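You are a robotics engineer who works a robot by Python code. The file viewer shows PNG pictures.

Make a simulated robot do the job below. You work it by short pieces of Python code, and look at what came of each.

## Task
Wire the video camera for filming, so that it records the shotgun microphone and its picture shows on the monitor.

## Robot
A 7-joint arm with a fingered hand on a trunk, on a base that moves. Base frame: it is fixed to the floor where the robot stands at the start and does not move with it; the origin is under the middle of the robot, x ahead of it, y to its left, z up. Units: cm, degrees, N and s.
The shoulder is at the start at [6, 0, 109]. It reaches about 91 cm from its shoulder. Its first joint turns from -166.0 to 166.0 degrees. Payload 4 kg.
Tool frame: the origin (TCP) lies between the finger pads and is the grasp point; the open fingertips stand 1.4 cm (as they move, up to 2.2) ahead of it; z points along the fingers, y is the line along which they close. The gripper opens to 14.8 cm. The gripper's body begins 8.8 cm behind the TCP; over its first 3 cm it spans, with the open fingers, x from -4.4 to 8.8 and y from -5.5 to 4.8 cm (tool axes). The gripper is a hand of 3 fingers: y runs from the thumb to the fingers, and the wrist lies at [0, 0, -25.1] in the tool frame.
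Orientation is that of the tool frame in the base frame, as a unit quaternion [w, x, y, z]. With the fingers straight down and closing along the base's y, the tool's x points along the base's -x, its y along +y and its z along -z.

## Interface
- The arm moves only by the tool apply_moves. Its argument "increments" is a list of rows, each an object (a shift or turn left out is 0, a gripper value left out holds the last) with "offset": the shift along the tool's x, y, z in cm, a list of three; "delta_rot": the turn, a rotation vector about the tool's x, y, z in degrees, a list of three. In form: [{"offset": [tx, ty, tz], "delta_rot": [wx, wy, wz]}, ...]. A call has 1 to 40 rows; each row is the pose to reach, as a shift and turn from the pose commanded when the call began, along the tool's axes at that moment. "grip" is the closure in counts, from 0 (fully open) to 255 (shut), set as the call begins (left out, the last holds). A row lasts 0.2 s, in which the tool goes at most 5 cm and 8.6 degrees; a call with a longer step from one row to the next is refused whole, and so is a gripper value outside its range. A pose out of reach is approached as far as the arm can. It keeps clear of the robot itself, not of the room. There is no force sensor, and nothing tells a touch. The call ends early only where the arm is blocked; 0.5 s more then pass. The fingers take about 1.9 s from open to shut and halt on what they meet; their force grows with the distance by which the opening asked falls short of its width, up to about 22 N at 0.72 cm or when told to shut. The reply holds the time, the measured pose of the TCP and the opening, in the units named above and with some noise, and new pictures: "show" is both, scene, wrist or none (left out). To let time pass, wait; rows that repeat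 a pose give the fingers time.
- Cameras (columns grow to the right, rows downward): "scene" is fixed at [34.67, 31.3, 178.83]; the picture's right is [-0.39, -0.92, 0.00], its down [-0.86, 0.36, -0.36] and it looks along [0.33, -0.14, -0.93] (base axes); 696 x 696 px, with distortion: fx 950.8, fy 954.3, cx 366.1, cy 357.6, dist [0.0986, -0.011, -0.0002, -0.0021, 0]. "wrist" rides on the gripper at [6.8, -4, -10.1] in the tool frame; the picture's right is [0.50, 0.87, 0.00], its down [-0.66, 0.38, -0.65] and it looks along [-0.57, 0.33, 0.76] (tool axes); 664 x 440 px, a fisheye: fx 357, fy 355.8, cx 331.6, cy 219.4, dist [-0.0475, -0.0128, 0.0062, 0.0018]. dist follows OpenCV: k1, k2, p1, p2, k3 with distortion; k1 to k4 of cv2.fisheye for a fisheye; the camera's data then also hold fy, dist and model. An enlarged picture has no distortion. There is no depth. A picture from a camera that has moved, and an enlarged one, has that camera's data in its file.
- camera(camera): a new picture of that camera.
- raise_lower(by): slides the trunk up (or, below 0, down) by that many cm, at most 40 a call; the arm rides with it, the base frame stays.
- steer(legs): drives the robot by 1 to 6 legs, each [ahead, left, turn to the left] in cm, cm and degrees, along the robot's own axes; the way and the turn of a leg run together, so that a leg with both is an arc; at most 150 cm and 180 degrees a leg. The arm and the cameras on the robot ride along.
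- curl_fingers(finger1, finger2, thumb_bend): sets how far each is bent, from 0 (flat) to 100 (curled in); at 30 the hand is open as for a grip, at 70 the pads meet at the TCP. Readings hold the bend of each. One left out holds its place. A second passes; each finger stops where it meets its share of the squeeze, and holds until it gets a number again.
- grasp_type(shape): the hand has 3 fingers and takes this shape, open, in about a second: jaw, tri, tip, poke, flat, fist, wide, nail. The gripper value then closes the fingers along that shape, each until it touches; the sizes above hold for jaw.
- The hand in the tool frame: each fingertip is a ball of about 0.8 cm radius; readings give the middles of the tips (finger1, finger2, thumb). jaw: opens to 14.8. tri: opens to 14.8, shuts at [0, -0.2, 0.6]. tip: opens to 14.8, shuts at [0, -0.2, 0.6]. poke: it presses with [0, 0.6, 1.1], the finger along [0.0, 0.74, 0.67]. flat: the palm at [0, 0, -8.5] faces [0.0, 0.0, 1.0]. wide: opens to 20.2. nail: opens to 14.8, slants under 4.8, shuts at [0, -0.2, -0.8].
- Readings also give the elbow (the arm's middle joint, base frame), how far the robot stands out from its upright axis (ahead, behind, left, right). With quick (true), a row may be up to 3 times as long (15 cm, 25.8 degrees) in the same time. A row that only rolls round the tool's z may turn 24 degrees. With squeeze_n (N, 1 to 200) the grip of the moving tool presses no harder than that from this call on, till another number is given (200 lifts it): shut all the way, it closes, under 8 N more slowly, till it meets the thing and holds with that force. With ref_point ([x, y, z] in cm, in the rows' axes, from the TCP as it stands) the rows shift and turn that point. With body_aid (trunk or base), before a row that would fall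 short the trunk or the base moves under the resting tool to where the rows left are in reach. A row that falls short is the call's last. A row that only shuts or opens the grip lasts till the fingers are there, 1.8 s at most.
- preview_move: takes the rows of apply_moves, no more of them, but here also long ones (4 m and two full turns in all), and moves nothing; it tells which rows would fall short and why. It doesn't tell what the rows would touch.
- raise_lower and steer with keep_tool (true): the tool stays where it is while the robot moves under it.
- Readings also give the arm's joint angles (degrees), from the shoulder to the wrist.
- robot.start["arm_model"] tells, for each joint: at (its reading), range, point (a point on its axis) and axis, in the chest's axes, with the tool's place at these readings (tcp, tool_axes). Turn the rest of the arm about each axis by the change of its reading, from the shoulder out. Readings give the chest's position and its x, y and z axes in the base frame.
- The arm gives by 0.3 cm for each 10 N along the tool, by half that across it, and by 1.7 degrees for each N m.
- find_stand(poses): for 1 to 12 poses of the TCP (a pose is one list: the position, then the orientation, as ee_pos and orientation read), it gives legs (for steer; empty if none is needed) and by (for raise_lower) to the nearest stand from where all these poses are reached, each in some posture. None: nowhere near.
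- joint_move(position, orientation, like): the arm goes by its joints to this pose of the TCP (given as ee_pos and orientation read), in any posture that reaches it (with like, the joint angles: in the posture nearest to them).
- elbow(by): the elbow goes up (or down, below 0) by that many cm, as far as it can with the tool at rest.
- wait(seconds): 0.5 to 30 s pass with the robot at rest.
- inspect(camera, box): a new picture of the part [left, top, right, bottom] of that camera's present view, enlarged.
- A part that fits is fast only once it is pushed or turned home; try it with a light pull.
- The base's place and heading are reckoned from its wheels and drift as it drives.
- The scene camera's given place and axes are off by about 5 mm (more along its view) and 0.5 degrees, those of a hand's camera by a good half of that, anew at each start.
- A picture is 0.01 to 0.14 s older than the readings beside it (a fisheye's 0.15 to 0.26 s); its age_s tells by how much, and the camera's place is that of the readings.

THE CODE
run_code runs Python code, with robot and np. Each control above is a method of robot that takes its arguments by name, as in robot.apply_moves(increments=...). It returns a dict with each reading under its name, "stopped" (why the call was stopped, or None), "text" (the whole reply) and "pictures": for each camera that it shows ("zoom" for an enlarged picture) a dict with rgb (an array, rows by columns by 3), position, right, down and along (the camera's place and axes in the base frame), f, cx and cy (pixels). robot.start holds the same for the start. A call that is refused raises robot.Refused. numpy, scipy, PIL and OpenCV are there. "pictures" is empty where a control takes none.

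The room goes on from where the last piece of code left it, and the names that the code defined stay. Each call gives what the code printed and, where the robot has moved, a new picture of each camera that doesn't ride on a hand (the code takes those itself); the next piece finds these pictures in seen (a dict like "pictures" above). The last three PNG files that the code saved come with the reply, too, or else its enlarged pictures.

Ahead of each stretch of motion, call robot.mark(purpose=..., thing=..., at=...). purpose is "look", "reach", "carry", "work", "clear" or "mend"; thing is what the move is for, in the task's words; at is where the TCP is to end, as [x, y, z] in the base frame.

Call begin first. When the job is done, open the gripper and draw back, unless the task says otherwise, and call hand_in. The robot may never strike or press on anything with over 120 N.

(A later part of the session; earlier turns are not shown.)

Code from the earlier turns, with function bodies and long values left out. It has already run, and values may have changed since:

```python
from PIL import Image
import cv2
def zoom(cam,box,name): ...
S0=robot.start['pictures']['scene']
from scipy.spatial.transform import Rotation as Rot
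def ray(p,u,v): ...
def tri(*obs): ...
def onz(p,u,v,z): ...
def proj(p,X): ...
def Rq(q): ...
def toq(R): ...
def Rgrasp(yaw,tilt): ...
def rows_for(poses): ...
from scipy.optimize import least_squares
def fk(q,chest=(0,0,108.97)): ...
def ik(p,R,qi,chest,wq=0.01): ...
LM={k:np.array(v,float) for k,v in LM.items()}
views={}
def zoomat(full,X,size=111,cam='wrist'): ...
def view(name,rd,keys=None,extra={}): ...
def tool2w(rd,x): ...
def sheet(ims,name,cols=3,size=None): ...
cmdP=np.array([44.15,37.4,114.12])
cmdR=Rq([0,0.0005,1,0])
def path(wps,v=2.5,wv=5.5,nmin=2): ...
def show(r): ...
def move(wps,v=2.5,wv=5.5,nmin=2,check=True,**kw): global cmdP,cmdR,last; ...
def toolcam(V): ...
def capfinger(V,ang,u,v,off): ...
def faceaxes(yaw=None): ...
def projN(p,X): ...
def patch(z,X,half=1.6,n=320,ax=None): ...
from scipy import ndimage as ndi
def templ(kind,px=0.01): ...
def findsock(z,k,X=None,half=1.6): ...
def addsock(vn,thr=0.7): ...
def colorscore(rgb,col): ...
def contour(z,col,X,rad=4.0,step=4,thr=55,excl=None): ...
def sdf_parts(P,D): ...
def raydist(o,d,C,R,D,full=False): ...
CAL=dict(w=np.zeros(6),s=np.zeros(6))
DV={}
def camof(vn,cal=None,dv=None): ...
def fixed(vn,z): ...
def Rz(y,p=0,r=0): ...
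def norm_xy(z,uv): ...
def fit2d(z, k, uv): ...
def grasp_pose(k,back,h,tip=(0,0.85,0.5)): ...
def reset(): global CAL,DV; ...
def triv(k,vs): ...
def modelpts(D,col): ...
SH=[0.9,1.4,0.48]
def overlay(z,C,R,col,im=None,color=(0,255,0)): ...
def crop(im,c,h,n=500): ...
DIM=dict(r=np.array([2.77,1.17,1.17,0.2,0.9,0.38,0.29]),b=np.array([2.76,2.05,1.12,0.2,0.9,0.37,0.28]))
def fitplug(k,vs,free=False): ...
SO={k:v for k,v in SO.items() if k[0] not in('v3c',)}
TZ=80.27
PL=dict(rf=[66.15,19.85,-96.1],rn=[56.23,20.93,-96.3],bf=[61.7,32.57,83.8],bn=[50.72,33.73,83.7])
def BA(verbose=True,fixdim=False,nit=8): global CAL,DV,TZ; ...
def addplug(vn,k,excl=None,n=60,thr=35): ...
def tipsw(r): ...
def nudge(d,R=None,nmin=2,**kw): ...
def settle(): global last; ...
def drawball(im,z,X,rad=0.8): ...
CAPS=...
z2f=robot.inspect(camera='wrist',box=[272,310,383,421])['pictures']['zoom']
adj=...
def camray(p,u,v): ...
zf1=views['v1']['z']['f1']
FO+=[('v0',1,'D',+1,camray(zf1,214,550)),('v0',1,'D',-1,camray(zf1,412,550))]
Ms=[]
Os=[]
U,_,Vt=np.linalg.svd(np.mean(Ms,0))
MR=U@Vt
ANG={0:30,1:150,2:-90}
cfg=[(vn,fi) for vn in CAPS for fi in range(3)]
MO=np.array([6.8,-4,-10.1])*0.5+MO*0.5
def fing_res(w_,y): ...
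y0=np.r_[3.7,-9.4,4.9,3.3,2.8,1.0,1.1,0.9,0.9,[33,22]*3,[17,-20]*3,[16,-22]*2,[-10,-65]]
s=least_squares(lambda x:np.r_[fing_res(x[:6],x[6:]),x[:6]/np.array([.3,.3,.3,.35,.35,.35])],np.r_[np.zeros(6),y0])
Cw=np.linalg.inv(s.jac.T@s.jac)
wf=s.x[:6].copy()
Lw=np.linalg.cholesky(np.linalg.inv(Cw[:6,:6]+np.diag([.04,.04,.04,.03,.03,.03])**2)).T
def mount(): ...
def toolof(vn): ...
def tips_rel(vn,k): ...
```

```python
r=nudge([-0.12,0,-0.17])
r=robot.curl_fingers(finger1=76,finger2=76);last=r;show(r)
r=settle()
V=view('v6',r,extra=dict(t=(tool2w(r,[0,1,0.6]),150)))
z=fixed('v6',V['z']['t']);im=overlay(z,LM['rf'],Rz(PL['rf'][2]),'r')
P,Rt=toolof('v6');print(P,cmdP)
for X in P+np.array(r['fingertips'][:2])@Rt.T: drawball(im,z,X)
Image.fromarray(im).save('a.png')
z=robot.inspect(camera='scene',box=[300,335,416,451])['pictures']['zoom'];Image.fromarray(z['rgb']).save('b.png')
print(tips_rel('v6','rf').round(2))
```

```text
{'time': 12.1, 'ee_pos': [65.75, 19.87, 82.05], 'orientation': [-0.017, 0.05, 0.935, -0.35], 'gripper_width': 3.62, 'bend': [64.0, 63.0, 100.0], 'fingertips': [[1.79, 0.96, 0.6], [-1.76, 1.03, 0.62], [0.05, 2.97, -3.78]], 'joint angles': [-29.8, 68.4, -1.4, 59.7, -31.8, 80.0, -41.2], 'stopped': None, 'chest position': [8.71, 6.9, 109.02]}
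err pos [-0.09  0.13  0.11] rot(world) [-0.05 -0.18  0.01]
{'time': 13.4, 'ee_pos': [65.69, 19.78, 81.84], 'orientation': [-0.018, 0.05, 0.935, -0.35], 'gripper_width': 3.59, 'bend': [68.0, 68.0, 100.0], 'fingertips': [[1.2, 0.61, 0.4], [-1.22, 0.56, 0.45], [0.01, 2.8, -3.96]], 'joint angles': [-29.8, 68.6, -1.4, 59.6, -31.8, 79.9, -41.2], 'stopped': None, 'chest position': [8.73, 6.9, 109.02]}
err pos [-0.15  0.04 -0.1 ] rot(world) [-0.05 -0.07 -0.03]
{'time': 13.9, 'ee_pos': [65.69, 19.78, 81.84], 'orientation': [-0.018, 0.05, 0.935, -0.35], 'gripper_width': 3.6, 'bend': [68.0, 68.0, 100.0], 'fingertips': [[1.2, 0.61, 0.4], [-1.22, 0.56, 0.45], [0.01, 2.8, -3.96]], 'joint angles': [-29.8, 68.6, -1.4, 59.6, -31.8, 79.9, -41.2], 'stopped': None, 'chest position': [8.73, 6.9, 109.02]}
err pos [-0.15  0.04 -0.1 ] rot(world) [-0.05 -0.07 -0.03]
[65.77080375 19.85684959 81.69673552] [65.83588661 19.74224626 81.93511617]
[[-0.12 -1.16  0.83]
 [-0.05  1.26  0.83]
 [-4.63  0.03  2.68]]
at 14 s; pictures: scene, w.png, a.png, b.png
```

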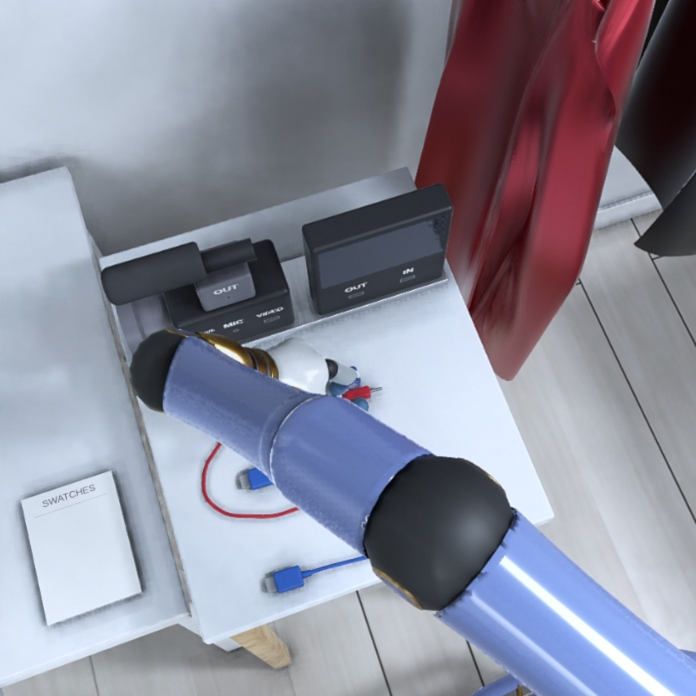

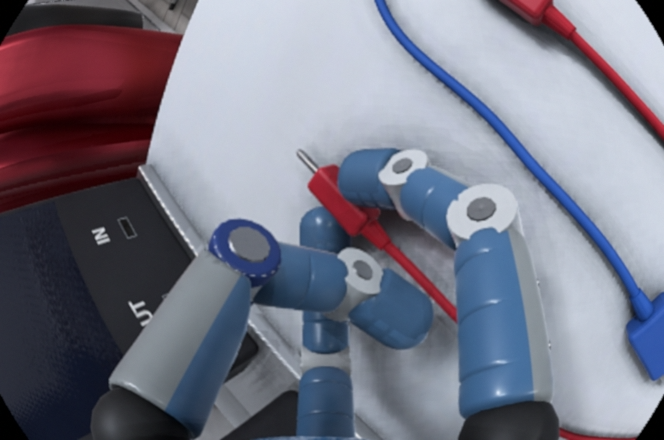

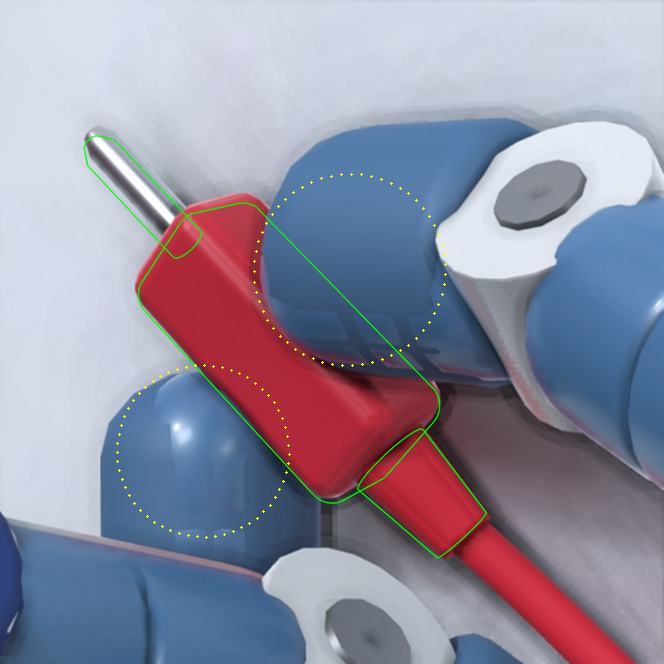

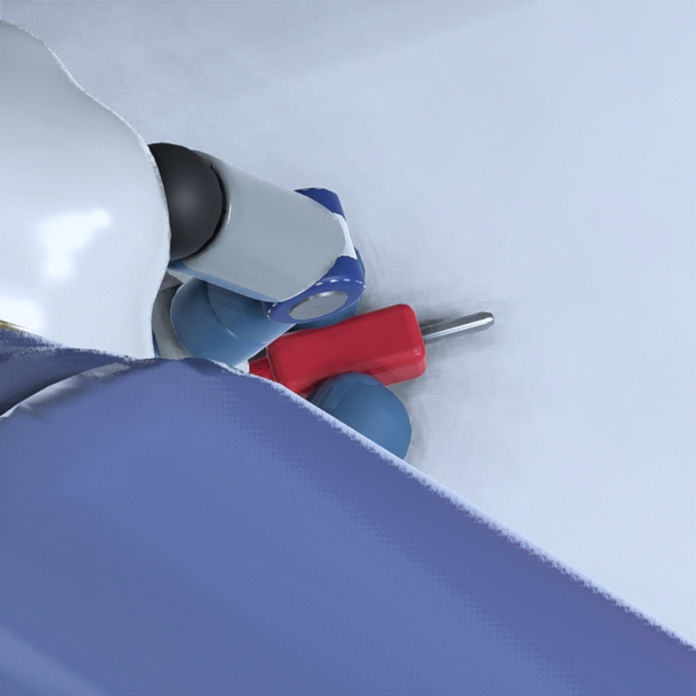

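```python
robot.mark(purpose='carry',thing='red audio cable plug to camera MIC',at=[71.5,29.9,86.1])
r=move([(cmdP+[0,0.5,4.0],cmdR)],v=1.0)
r=settle()
V=view('v7',r,extra=dict(t=(tool2w(r,[0,0.3,0.6]),130)))
Image.fromarray(V['z']['t']['rgb']).save('a.png')
z=robot.inspect(camera='scene',box=[300,325,416,441])['pictures']['zoom'];Image.fromarray(z['rgb']).save('b.png');V['scz']=z
```

```text
{'time': 15.4, 'ee_pos': [65.77, 20.24, 85.94], 'orientation': [-0.017, 0.05, 0.935, -0.35], 'gripper_width': 3.6, 'bend': [68.0, 68.0, 100.0], 'fingertips': [[1.2, 0.61, 0.4], [-1.22, 0.56, 0.45], [0.01, 2.8, -3.96]], 'joint angles': [-30.1, 64.4, -1.2, 60.3, -31.5, 83.0, -42.8], 'stopped': None, 'chest position': [8.73, 6.9, 109.02]}
err pos [-0.07 -0.    0.  ] rot(world) [-0.05 -0.18  0.01]
{'time': 16.0, 'ee_pos': [65.77, 20.24, 85.92], 'orientation': [-0.018, 0.05, 0.935, -0.35], 'gripper_width': 3.62, 'bend': [68.0, 68.0, 100.0], 'fingertips': [[1.2, 0.61, 0.4], [-1.22, 0.56, 0.45], [0.01, 2.8, -3.96]], 'joint angles': [-30.1, 64.5, -1.2, 60.2, -31.5, 83.0, -42.8], 'stopped': None, 'chest position': [8.73, 6.9, 109.02]}
err pos [-0.07 -0.   -0.02] rot(world) [-0.05 -0.07 -0.03]
at 16 s; pictures: scene, w.png, a.png, b.png
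```

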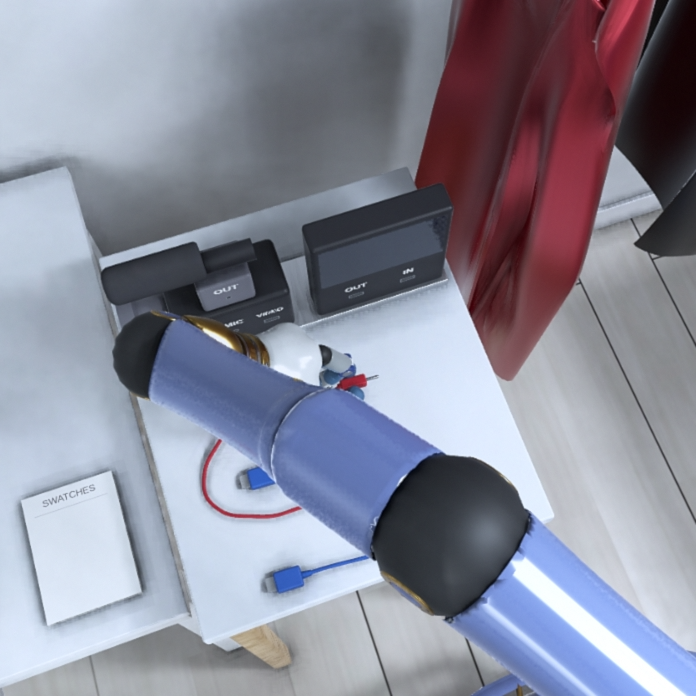

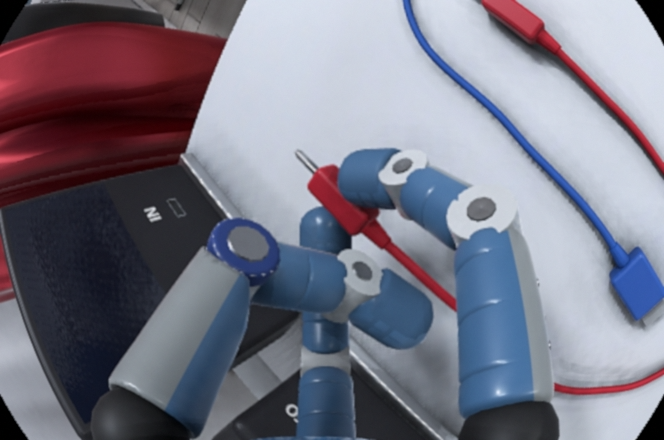

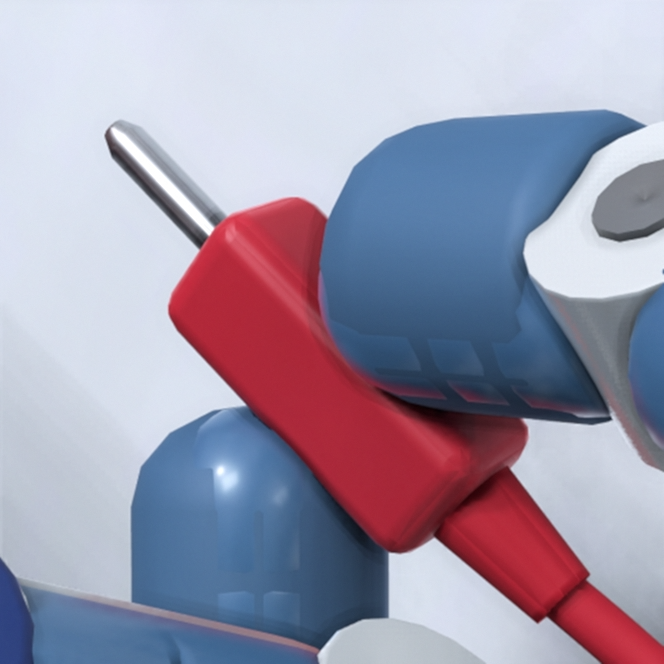

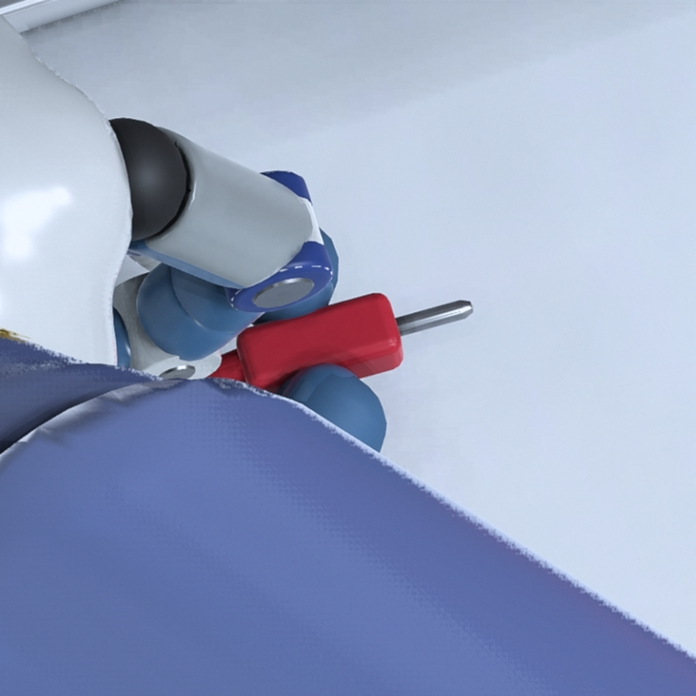

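```python
def rays_of(z,uv):
    R=np.c_[z['right'],z['down'],z['along']];d=norm_xy(z,uv)@R.T;return z['position'],d/np.linalg.norm(d,axis=1)[:,None]
def contour2(z,col,X,rad=3.0,step=3):
    uv=contour(z,col,X,rad,step,thr=42 if col=='r' else 58)
    a=ndi.gaussian_filter(z['rgb'].astype(np.float32),(1,1,0))
    fing=((a[...,1]-a[...,0]>14)&(a[...,2]-a[...,1]>14)&(a[...,2]<195)&((a[...,2]-a[...,1])<(1.6*(a[...,1]-a[...,0])))).astype(np.uint8)
    fing=cv2.morphologyEx(fing,cv2.MORPH_OPEN,np.ones((11,11),np.uint8))
    dist=cv2.distanceTransform(1-fing,cv2.DIST_L2,3);pxcm=z['f']/((X-z['position'])@z['along'])
    return uv[dist[uv[:,1].astype(int),uv[:,0].astype(int)]>0.22*pxcm]
def inhand(vn,col,Ct,Rt_,usesc=False,sig=(0.3,0.06,0.3,4,6,4),name='a.png',clicks=()):
    # Ct,Rt_: prior pose of the plug in the tool frame; returns the fitted one
    V=views[vn];P,Rt=toolof(vn);C0=P+Rt@Ct;R0=Rt@Rt_;D=DIM[col]
    zs=[fixed(vn,V['z']['t'])]+([fixed('sc',V['scz'])] if usesc else [])
    uvs=[contour2(z,col,C0) for z in zs];x=np.zeros(6)
    pose=lambda x:(C0+R0@x[:3],R0@Rz(x[3],x[4],x[5]))
    for tol,fs in((0.5,0.1),(0.15,0.03),(0.07,0.02)):
        sel=[]
        for z,uv in zip(zs,uvs):
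            e,Pp=raydist(*rays_of(z,uv),*pose(x),D,True);sel.append(uv[(abs(e)<tol)&(Pp[:,0]>-D[0]/2-D[4]+0.1)])
        rr=[rays_of(z,uv) for z,uv in zip(zs,sel)]
        def f(x):
            out=[x/np.array(sig)];C,R=pose(x)
            for i,(o,d) in enumerate(rr):
                e=raydist(o,d,C,R,D);out.append(np.sign(e)*fs*np.sqrt(np.log1p((e/fs)**2))/(0.05 if i==0 else 0.25))
            for i,Xp,u,v in clicks:
                o,d=rays_of(zs[i],np.array([[u,v]],float));out.append(np.cross(C+R@np.array(Xp)-o,d[0])/(0.015 if i==0 else 0.06))
            return np.concatenate(out)
        s=least_squares(f,x,x_scale=[.1,.1,.1,2,2,2],diff_step=None,max_nfev=15);x=s.x
    C,R=pose(x);ims=[]
    for z,uv in zip(zs,sel):
        im=overlay(z,C,R,col)
        for u,v in uv: cv2.circle(im,(int(u),int(v)),1,(255,255,0),-1)
        ims.append(im[:664,:664])
    sheet(ims,name,len(ims))
    print('delta',x.round(2),'sd',np.sqrt(np.diag(np.linalg.inv(s.jac.T@s.jac))).round(2),'world ypr',Rot.from_matrix(R).as_euler('ZYX',degrees=True).round(1),'C',C.round(2))
    return Rt.T@(C-P),Rt.T@R
P6,Rt6=toolof('v6');Ct0=Rt6.T@(LM['rf']-P6);Ct0[0]=0;Rt0=Rt6.T@Rz(PL['rf'][2]);print(Ct0)
Ct,Rp=inhand('v7','r',Ct0,Rt0,True);print(Ct,Rp.round(3))
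```

```text
[0.         0.70015511 0.68676942]
delta [ 0.09 -0.06 -0.01 -1.41 -3.74 -1.07] sd [0.02 0.03 0.05 1.14 1.82 2.74] world ypr [-97.5  -3.7  -1. ] C [65.74 20.25 84.91]
[0.06249348 0.64299407 0.75131249] [[ 0.025 -0.999 -0.02 ]
 [-0.795 -0.008 -0.606]
 [ 0.606  0.032 -0.795]]
at 16 s; pictures: a.png
```

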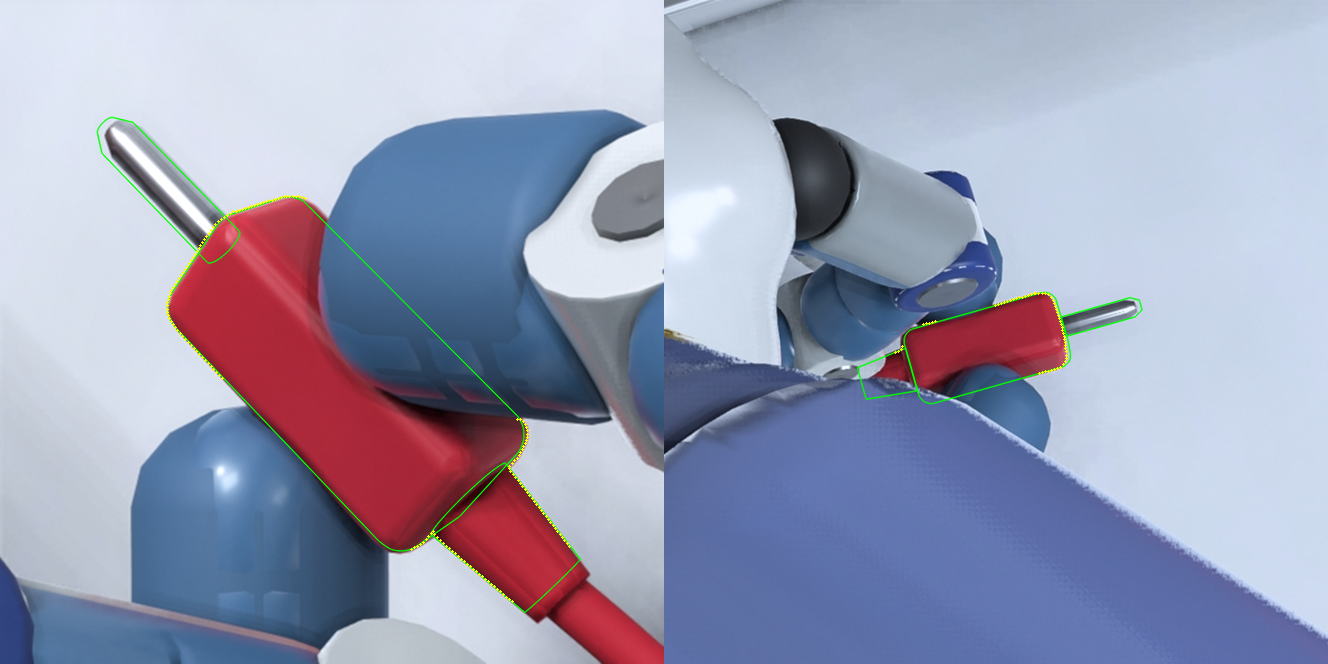

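```python
def refine_dims(col,obs):
    # obs: list of (view, zoomkey, plug); plug flat on the table, free small shift per view
    data=[]
    for vn,zk,k in obs:
        z=fixed(vn,views[vn]['z'][zk]);uv=contour2(z,col,LM[k],step=5);o,d=rays_of(z,uv);x=np.zeros(3)
        for fs in(0.1,0.03):
            x=least_squares(lambda x:np.r_[raydist(o,d,LM[k]+x,Rz(PL[k][2]),DIM[col]),x*0.3],x,loss='cauchy',f_scale=fs).x
        e,Pp=raydist(o,d,LM[k]+x,Rz(PL[k][2]),DIM[col],True);ok=(abs(e)<0.07)&(Pp[:,0]>-DIM[col][0]/2-0.8)
        data.append((o,d[ok],k,x))
    def f(p):
        D=np.r_[p[:4],0.9,p[4:6]];out=[]
        for i,(o,d,k,_) in enumerate(data):
            q=p[6+4*i:10+4*i];e=raydist(o,d,LM[k]+q[:3],Rz(PL[k][2]+q[3]),D);fs=0.015
            out+=[np.sign(e)*fs*np.sqrt(np.log1p((e/fs)**2))/0.03,q/np.array([.05,.05,.05,.3])]
        return np.concatenate(out)
    p0=np.r_[DIM[col][:4],DIM[col][5:7],np.concatenate([np.r_[x,0] for *_,x in data])]
    s=least_squares(f,p0,max_nfev=12,x_scale=0.05);print(s.x.round(3),np.sqrt(np.diag(np.linalg.inv(s.jac.T@s.jac)))[:6].round(3),2*s.cost,len(s.fun))
    DIM[col]=np.r_[s.x[:4],0.9,s.x[4:6]]
refine_dims('r',[('v4','rf','rf'),('v5','rf','rf'),('v3b','rn','rn'),('sc','rf','rf'),('sc','rn','rn'),('v2','rn','rn')])
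PIN=[1.33,0.16]
P5,Rt5=toolof('v5');inhand('v5','r',Rt5.T@(LM['rf']-P5),Rt5.T@Rz(PL['rf'][2]),name='b.png')
Ct,Rp=inhand('v7','r',Ct0,Rt0,True,sig=(0.3,0.06,0.3,2,3,3));print(Ct,Rp.round(3))
```

```text
[ 2.783  1.172  1.201  0.248  0.395  0.288 -0.019  0.013 -0.005 -0.2   -0.014  0.009  0.022 -0.259  0.005 -0.005 -0.014 -0.09  -0.003  0.006 -0.003 -0.124
 -0.003  0.012 -0.003 -0.093  0.003  0.015 -0.002 -0.039] [0.011 0.009 0.023 0.015 0.006 0.006] 20.824355248892385 710
delta [-0.01 -0.02  0.03 -0.36 -0.01 -0.48] sd [0.02 0.03 0.05 0.98 1.69 2.04] world ypr [-96.5  -0.   -0.5] C [65.72 19.95 80.74]
delta [ 0.1  -0.04 -0.06 -1.   -2.48 -1.07] sd [0.02 0.03 0.05 0.9  1.46 2.2 ] world ypr [-97.1  -2.4  -1. ] C [65.76 20.23 84.85]
[0.04164941 0.66826803 0.79955825] [[ 0.018 -1.    -0.019]
 [-0.782 -0.002 -0.623]
 [ 0.623  0.027 -0.782]]
at 16 s; pictures: b.png, a.png
```

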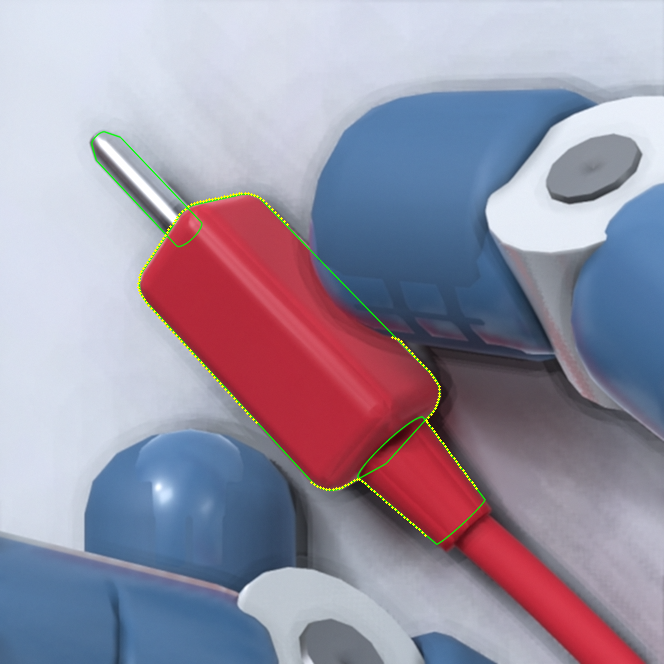

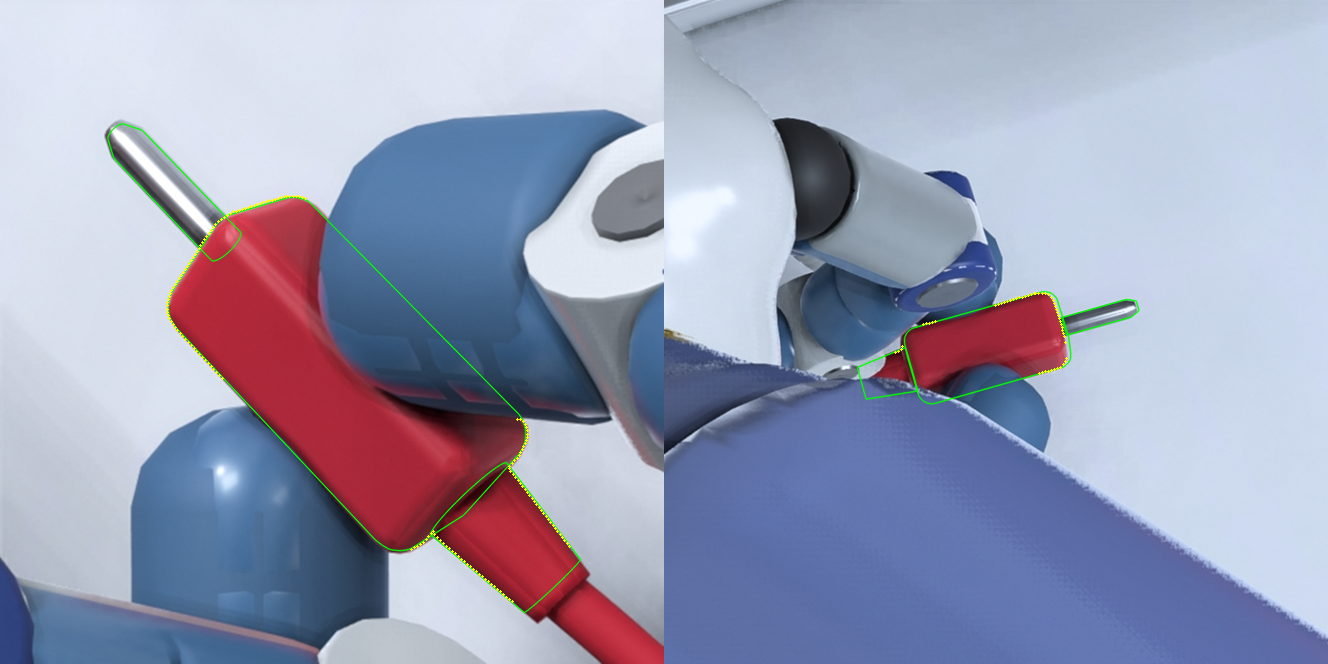

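```python
FYAW=-3.75
def tiplen(col): return DIM[col][0]/2+(PIN[0] if col=='r' else SH[0])
def pose_for(sock,col,Ct,Rp,gap,roll=0):
    Rw=Rz(FYAW,0,roll);Rt=Rw@Rp.T;C=LM[sock]-Rw[:,0]*(gap+tiplen(col));return C-Rt@Ct,Rot.from_matrix(Rt)
P,R=pose_for('MIC','r',Ct,Rp,1.2,-1);print(P,toq(R))
mid=(np.array([67.3,25.3,87.6]),Rgrasp(-50,42))
print(robot.preview_move(increments=rows_for(path([mid,(P,R)])))['text'])
r=move([mid,(P,R)])
r=settle()
def look(vn,sock=None):
    V=view(vn,last,keys=[k for k in LM],extra=dict(t=(tool2w(last,[0,-0.3,1.0]),150)))
    if sock is not None:
        V['scz']=zoomat(S0,LM[sock]-[2,0,0],116,'scene')
    return V
V=look('v8','MIC');addsock('v8')
Ct1,Rp1=inhand('v8','r',Ct,Rp,False,sig=(0.1,0.06,0.1,2,3,3));Image.fromarray(V['scz']['rgb']).save('b.png')
```

```text
[72.24787304 29.90910355 85.94941185] [0.22854869908905012, -0.6513356399434286, 0.6832233560964001, -0.238187367357211]
every row is in reach
fingertips at the last pose, as now bent (base frame): [[71.9, 28.8, 85.2], [72.1, 31.2, 85.1], [67.5, 30.2, 87.3]]
{'time': 20.8, 'ee_pos': [72.15, 29.9, 85.79], 'orientation': [0.227, -0.651, 0.683, -0.241], 'gripper_width': 3.62, 'bend': [68.0, 67.0, 100.0], 'fingertips': [[1.2, 0.61, 0.4], [-1.22, 0.56, 0.45], [0.01, 2.8, -3.96]], 'joint angles': [-32.7, 45.8, -3.9, 99.4, -85.2, 17.6, -66.7], 'stopped': None, 'chest position': [8.73, 6.91, 109.02]}
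err pos [-0.1  -0.01 -0.16] rot(world) [-0.33 -0.1  -0.13]
{'time': 21.4, 'ee_pos': [72.15, 29.89, 85.81], 'orientation': [0.227, -0.651, 0.683, -0.241], 'gripper_width': 3.62, 'bend': [68.0, 67.0, 100.0], 'fingertips': [[1.2, 0.61, 0.4], [-1.22, 0.56, 0.45], [0.01, 2.8, -3.96]], 'joint angles': [-32.8, 45.8, -4.0, 99.5, -85.3, 17.6, -66.6], 'stopped': None, 'chest position': [8.73, 6.9, 109.02]}
err pos [-0.1  -0.02 -0.14] rot(world) [-0.33 -0.1  -0.13]
v8 OUT 0.84 (np.float64(-0.059), np.float64(-0.142))
v8 MIC 0.92 (np.float64(-0.098), np.float64(0.002))
v8 PH 0.92 (np.float64(-0.168), np.float64(-0.006))
v8 VID 0.87 (np.float64(-0.003), np.float64(-0.023))
delta [ 0.02 -0.01  0.02 -1.36 -2.15 -1.06] sd [0.02 0.03 0.05 1.01 1.55 2.44] world ypr [-5.2 -2.4 -2.4] C [72.15 29.74 84.81]
at 21 s; pictures: scene, w.png, a.png, b.png
```

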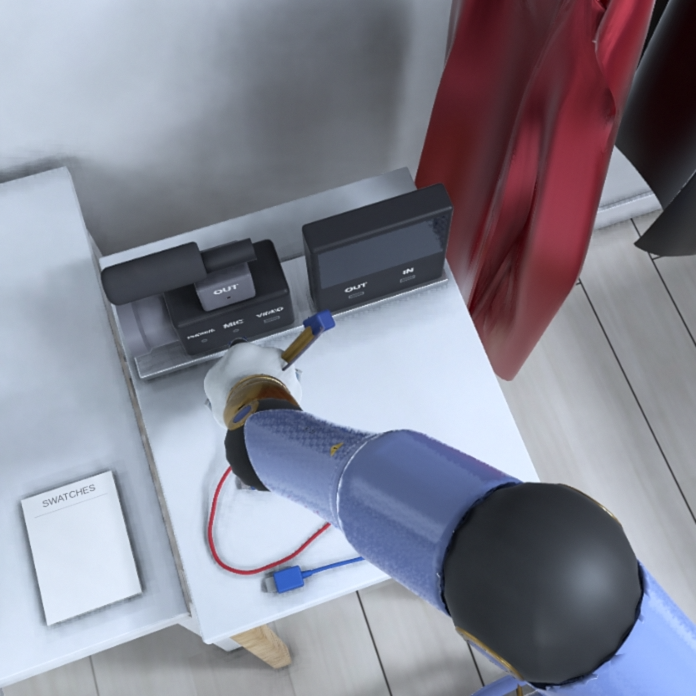

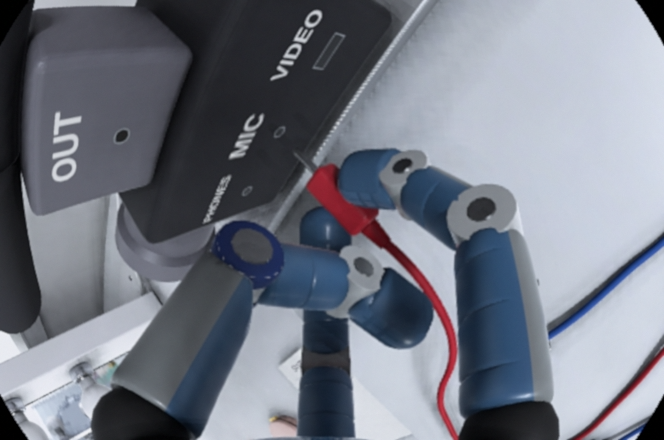

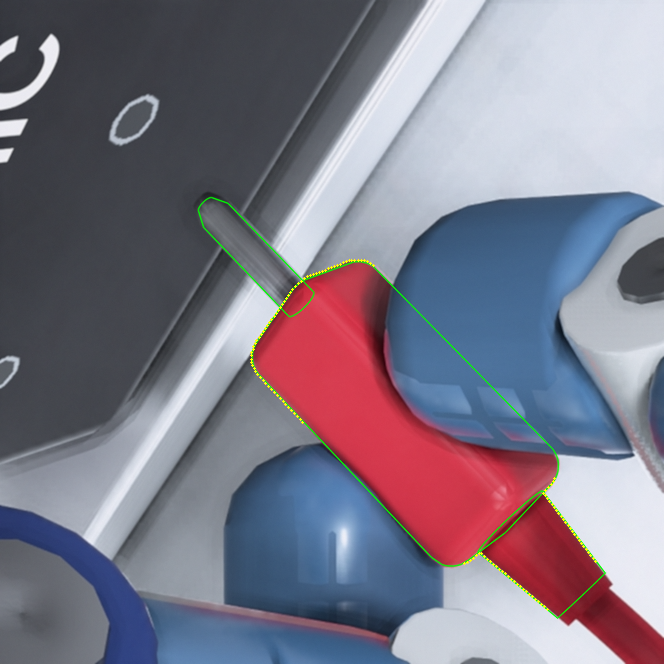

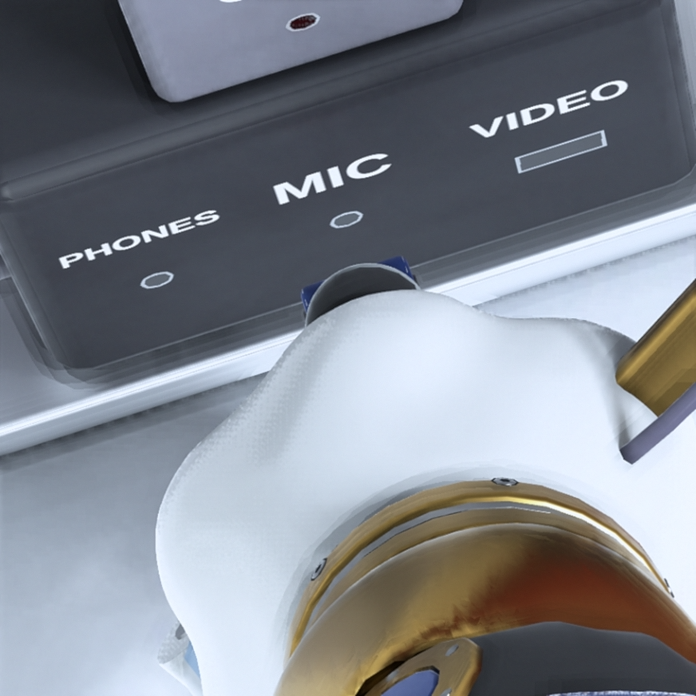

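```python
addsock('v7')
BA(fixdim=True)
d=LM['PH']-LM['VID'];print('face yaw',-np.degrees(np.arctan2(d[0],d[1])));d=LM['MOUT']-LM['IN'];print(-np.degrees(np.arctan2(d[0],d[1])))
def rel(vn,sock,col,Ct,Rp):
    P,Rt=toolof(vn);R=Rt@Rp;tip=P+Rt@Ct+R[:,0]*tiplen(col);F=Rz(FYAW)
    e=F.T@(tip-LM[sock]);a=Rot.from_matrix(F.T@R).as_euler('ZYX',degrees=True)
    print('tip rel socket (in,left,up)',e.round(3),'ypr',a.round(1),'tool vs cmd',(P-cmdP).round(2));return e,a
Ct1,Rp1=inhand('v8','r',Ct,Rp,False,sig=(0.1,0.06,0.1,2,3,3))
rel('v8','MIC','r',Ct1,Rp1);rel('v8','MIC','r',Ct,Rp)
```

```text
v7 VID 0.16 (np.float64(0.162), np.float64(0.99))
v7 MOUT 0.21 (np.float64(0.635), np.float64(-0.285))
v7 IN 0.85 (np.float64(-0.197), np.float64(-0.499))
it 1 chi2 45.5 n 1460
w [ 0.18 -0.22  0.26  0.32  0.08 -0.04] +- [0.05 0.05 0.07 0.1  0.1  0.1 ]
s [-0.16  0.36 -0.16 -0.12 -0.16  0.01] +- [0.29 0.3  0.24 0.17 0.16 0.12]
TZ [79.99] +- [0.1]
Dr [2.78 1.17 1.2  0.25 0.9  0.39 0.29] +- [0. 0. 0. 0. 0. 0. 0.]
Db [2.74 2.02 1.16 0.25 0.9  0.36 0.26] +- [0. 0. 0. 0. 0. 0. 0.]
vv0 [-0.13 -0.27 -0.01 -0.01  0.03  0.03] +- [0.12 0.12 0.06 0.08 0.08 0.1 ]
vv1 [-0.01  0.18 -0.07 -0.27  0.16 -0.05] +- [0.12 0.13 0.12 0.13 0.16 0.11]
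vv2 [0.01 0.09 0.02 0.1  0.14 0.02] +- [0.1  0.09 0.09 0.14 0.18 0.1 ]
vv3 [-0.24 -0.07  0.02  0.46  0.09  0.34] +- [0.09 0.11 0.1  0.18 0.34 0.21]
vv3b [ 0.   -0.03  0.01 -0.04  0.01 -0.02] +- [0.03 0.04 0.03 0.06 0.07 0.06]
vv4 [ 0.03 -0.03  0.02 -0.01 -0.02 -0.01] +- [0.03 0.04 0.04 0.07 0.07 0.07]
vv5 [-0.04  0.01 -0.01 -0.    0.02  0.01] +- [0.03 0.04 0.04 0.07 0.07 0.07]
vv7 [-0.01  0.01 -0.02  0.02  0.02 -0.  ] +- [0.04 0.04 0.04 0.07 0.07 0.07]
vv8 [ 0.03  0.03  0.01  0.03 -0.01 -0.  ] +- [0.05 0.05 0.03 0.08 0.08 0.07]
LOUT [76.73 29.06 91.65] +- [0.06 0.05 0.09]
LMIC [76.15 29.46 84.76] +- [0.05 0.05 0.09]
LPH [76.36 32.95 84.76] +- [0.06 0.05 0.09]
LVID [75.9  25.48 84.77] +- [0.05 0.04 0.09]
LMOUT [75.29 15.9  84.18] +- [0.06 0.05 0.09]
LIN [74.91  9.92 84.17] +- [0.07 0.06 0.09]
Pbf [61.27 32.49 83.83] +- [0.05 0.05 0.62]
Pbn [50.35 33.66 83.74] +- [0.06 0.06 0.57]
Prf [ 65.77  19.78 -96.11] +- [0.05 0.05 0.54]
Prn [ 55.84  20.9  -96.3 ] +- [0.04 0.05 0.53]
face yaw -3.5649675715424425
-3.652524553050826
delta [ 0.12  0.01 -0.05 -1.1  -1.76 -0.9 ] sd [0.02 0.03 0.05 1.01 1.55 2.41] world ypr [-5.  -2.  -2.2] C [72.29 29.79 84.76]
tip rel socket (in,left,up) [-1.162  0.017  0.096] ypr [-1.2 -2.  -2.2] tool vs cmd [-0.06 -0.08 -0.1 ]
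tip rel socket (in,left,up) [-1.281  0.059  0.062] ypr [-0.2 -0.2 -1.3] tool vs cmd [-0.06 -0.08 -0.1 ]
at 21 s; pictures: a.png
```

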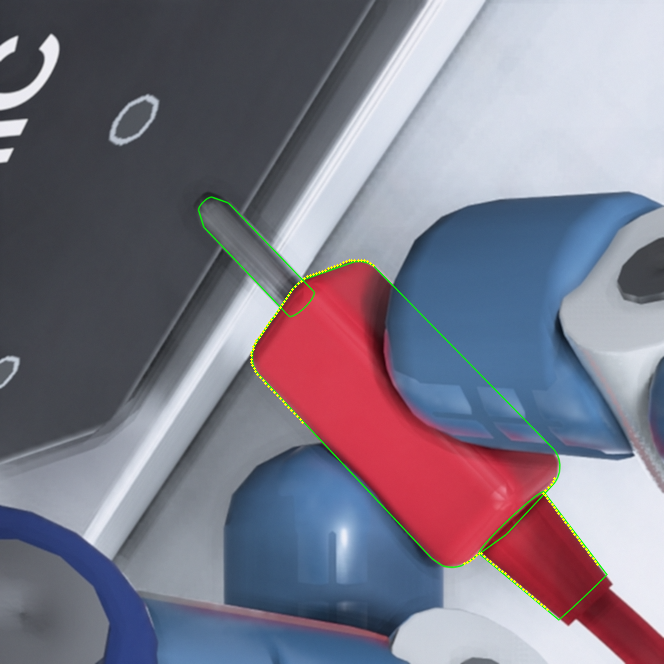

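```python
FYAW=-3.6
refine_dims('r',[('v4','rf','rf'),('v5','rf','rf'),('v3b','rn','rn'),('sc','rf','rf'),('sc','rn','rn'),('v2','rn','rn')])
print(tips_rel('v5','rf').round(2))
for sx in (0.06,0.5):
    Ca=Ct.copy();Ca[0]=0
    C7,R7=inhand('v7','r',Ca,Rt0,True,sig=(0.3,sx,0.3,3,5,3),clicks=[(1,[tiplen('r'),0,0],472,307.5),(0,[tiplen('r'),0,0],113.5,129)],name='b.png');print(C7.round(2));rel('v8','MIC','r',C7,R7)
    C8,R8=inhand('v8','r',Ca,Rt0,False,sig=(0.3,sx,0.3,3,5,3));print(C8.round(2));rel('v8','MIC','r',C8,R8)
```

```text
[ 2.782  1.171  1.201  0.246  0.395  0.288 -0.018  0.013 -0.001 -0.185 -0.014  0.011  0.027 -0.242  0.006 -0.013 -0.013 -0.104 -0.003  0.004 -0.003 -0.121
 -0.002  0.009 -0.003 -0.075  0.003  0.011 -0.002 -0.02 ] [0.011 0.009 0.023 0.015 0.006 0.006] 19.950504473642564 707
[[-0.39 -1.72  0.95]
 [-0.42  1.87  0.92]
 [-4.82  0.08  3.  ]]
delta [ 0.13  0.   -0.12 -1.78 -3.82 -0.53] sd [0.02 0.03 0.04 0.54 0.84 2.16] world ypr [-97.9  -3.8  -0.5] C [65.78 20.11 84.71]
[-0.    0.65  0.97]
tip rel socket (in,left,up) [-1.16   0.073  0.003] ypr [-1.1 -1.6 -0.8] tool vs cmd [-0.06 -0.08 -0.1 ]
delta [ 0.14 -0.   -0.09 -2.58 -5.16 -1.23] sd [0.02 0.03 0.05 1.17 1.86 2.46] world ypr [-5.5 -2.9 -1.5] C [72.31 29.82 84.71]
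[0.   0.62 0.96]
tip rel socket (in,left,up) [-1.148  0.028  0.09 ] ypr [-1.9 -2.9 -1.5] tool vs cmd [-0.06 -0.08 -0.1 ]
delta [ 0.13  0.01 -0.12 -1.78 -3.83 -0.53] sd [0.02 0.03 0.05 0.55 0.87 2.17] world ypr [-97.9  -3.8  -0.5] C [65.78 20.11 84.71]
[-0.    0.65  0.97]
tip rel socket (in,left,up) [-1.16   0.073  0.002] ypr [-1.1 -1.6 -0.8] tool vs cmd [-0.06 -0.08 -0.1 ]
delta [ 0.14 -0.   -0.09 -2.57 -5.14 -1.23] sd [0.03 0.04 0.06 1.18 1.88 2.46] world ypr [-5.5 -2.9 -1.5] C [72.3  29.82 84.71]
[0.   0.62 0.96]
tip rel socket (in,left,up) [-1.149  0.027  0.091] ypr [-1.9 -2.9 -1.5] tool vs cmd [-0.06 -0.08 -0.1 ]
at 21 s; pictures: b.png, a.png
```

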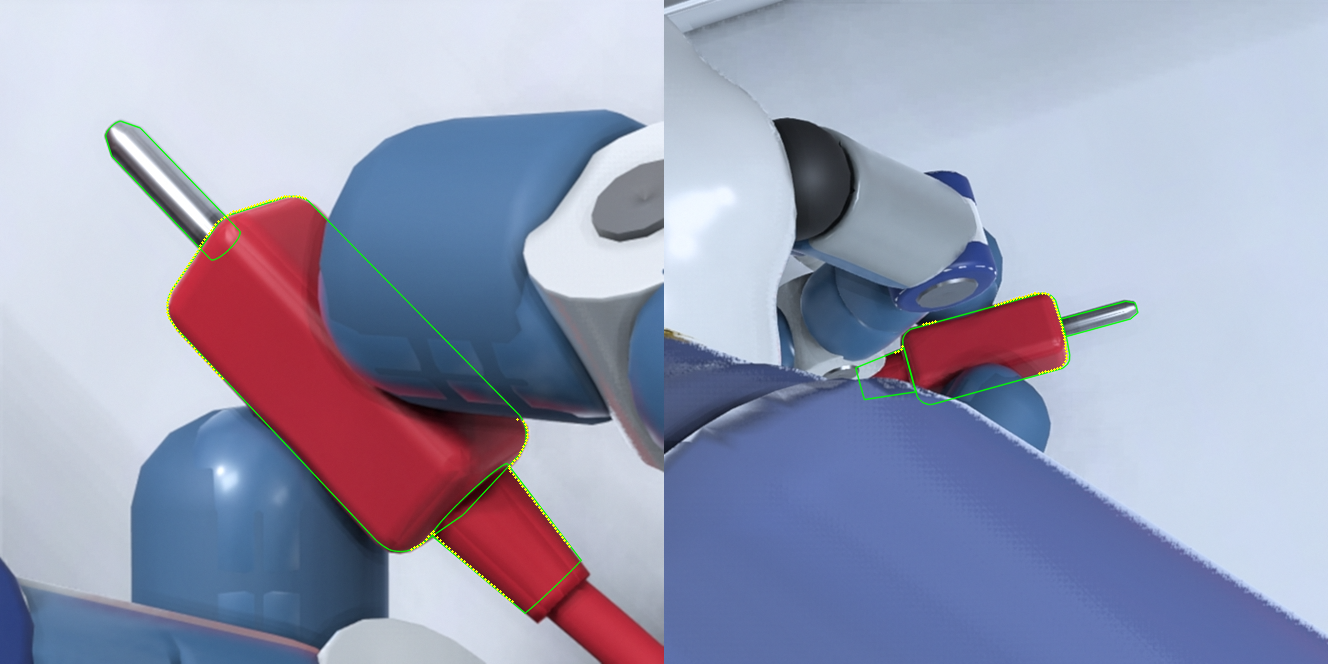

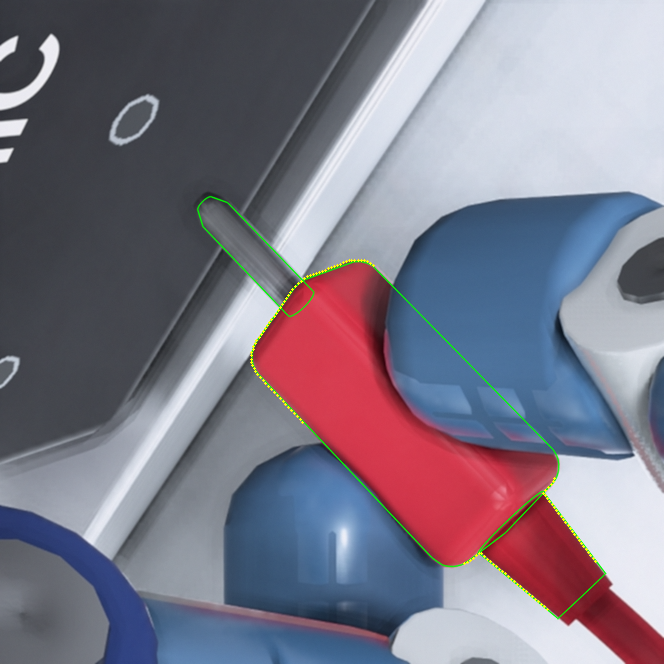

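```python
def target(vn,sock,col,Ct,Rp,gap,rot=True,roll=False,off=(0,0)):
    P,Rt=toolof(vn);R=Rt@Rp;F=Rz(FYAW);tipt=Ct+Rp[:,0]*tiplen(col);tip=P+Rt@tipt
    a=Rot.from_matrix(F.T@R).as_euler('ZYX',degrees=True)
    dR=(F@Rz(0,0,0 if roll else a[2]))@R.T if rot else np.eye(3)
    goal=LM[sock]+F@np.array([-gap,off[0],off[1]])
    Pn=goal-dR@Rt@tipt
    return cmdP+(Pn-P),Rot.from_matrix(dR)*cmdR
Ct=(C7+C8)/2;Rp=Rot.from_matrix([R7,R8]).mean().as_matrix()
P,R=target('v8','MIC','r',Ct,Rp,0.12);print(P-cmdP)
robot.mark(purpose='work',thing='red plug into camera MIC',at=[float(v) for v in P+[1.45,-0.1,0]])
r=move([(P,R)],v=0.5)
r=settle()
V=look('v9','MIC')
def camfit(vn,keys=None):
    # pose of this view from the sockets it sees
    ob=[(k,xy) for (v,k),xy in SO.items() if v==vn and (keys is None or k in keys)]
    def f(x):
        o,R=camof(vn,None,{vn:x});out=[x/np.array([.06,.06,.06,.1,.1,.1])]
        for k,xy in ob: c=R.T@(LM[k]-o);out.append((c[:2]-xy*c[2])/0.01)
        return np.concatenate(out)
    s=least_squares(f,np.zeros(6));DV[vn]=s.x;print('dv',s.x.round(2),'chi',round(2*s.cost,1),[k for k,_ in ob])
addsock('v9',0.8);camfit('v9')
C9,R9=inhand('v9','r',Ct,Rp,False,sig=(0.1,0.04,0.1,1.5,2,3));rel('v9','MIC','r',C9,R9)
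z=zoomat(V['full'],LM['MIC'],60);Image.fromarray(z['rgb']).save('b.png')
```

```text
[ 1.06579932 -0.19124792  0.06222974]
{'time': 22.5, 'ee_pos': [73.23, 29.85, 85.89], 'orientation': [0.218, -0.664, 0.68, -0.22], 'gripper_width': 3.62, 'bend': [68.0, 67.0, 100.0], 'fingertips': [[1.2, 0.61, 0.4], [-1.22, 0.56, 0.45], [0.01, 2.8, -3.96]], 'joint angles': [-26.7, 46.4, 1.9, 96.1, -75.9, 18.4, -81.2], 'stopped': None, 'chest position': [8.72, 6.91, 109.02]}
err pos [-0.08  0.13 -0.12] rot(world) [ 0.04  0.23 -0.07]
{'time': 23.1, 'ee_pos': [73.22, 29.79, 85.95], 'orientation': [0.218, -0.664, 0.68, -0.22], 'gripper_width': 3.6, 'bend': [68.0, 67.0, 100.0], 'fingertips': [[1.2, 0.61, 0.4], [-1.22, 0.56, 0.45], [0.01, 2.8, -3.96]], 'joint angles': [-26.6, 46.3, 2.0, 96.1, -75.9, 18.4, -81.3], 'stopped': None, 'chest position': [8.73, 6.9, 109.02]}
err pos [-0.09  0.07 -0.06] rot(world) [ 0.04  0.23 -0.07]
v9 OUT 0.85 (np.float64(-0.18), np.float64(-0.434))
v9 MIC 0.82 (np.float64(-0.26), np.float64(-0.291))
v9 PH 0.91 (np.float64(-0.337), np.float64(-0.288))
v9 VID 0.86 (np.float64(-0.179), np.float64(-0.282))
dv [-0.02  0.03 -0.1  -0.02  0.01  0.  ] chi 3.5 ['OUT', 'MIC', 'PH', 'VID']
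delta [ 0.02  0.    0.   -0.41 -1.36 -0.96] sd [0.01 0.03 0.04 0.82 1.25 2.41] world ypr [-4.  -1.  -1.9] C [73.32 29.76 84.71]
tip rel socket (in,left,up) [-0.128  0.108  0.004] ypr [-0.4 -1.  -1.9] tool vs cmd [-0.07  0.04 -0.14]
at 23 s; pictures: scene, w.png, a.png, b.png
```

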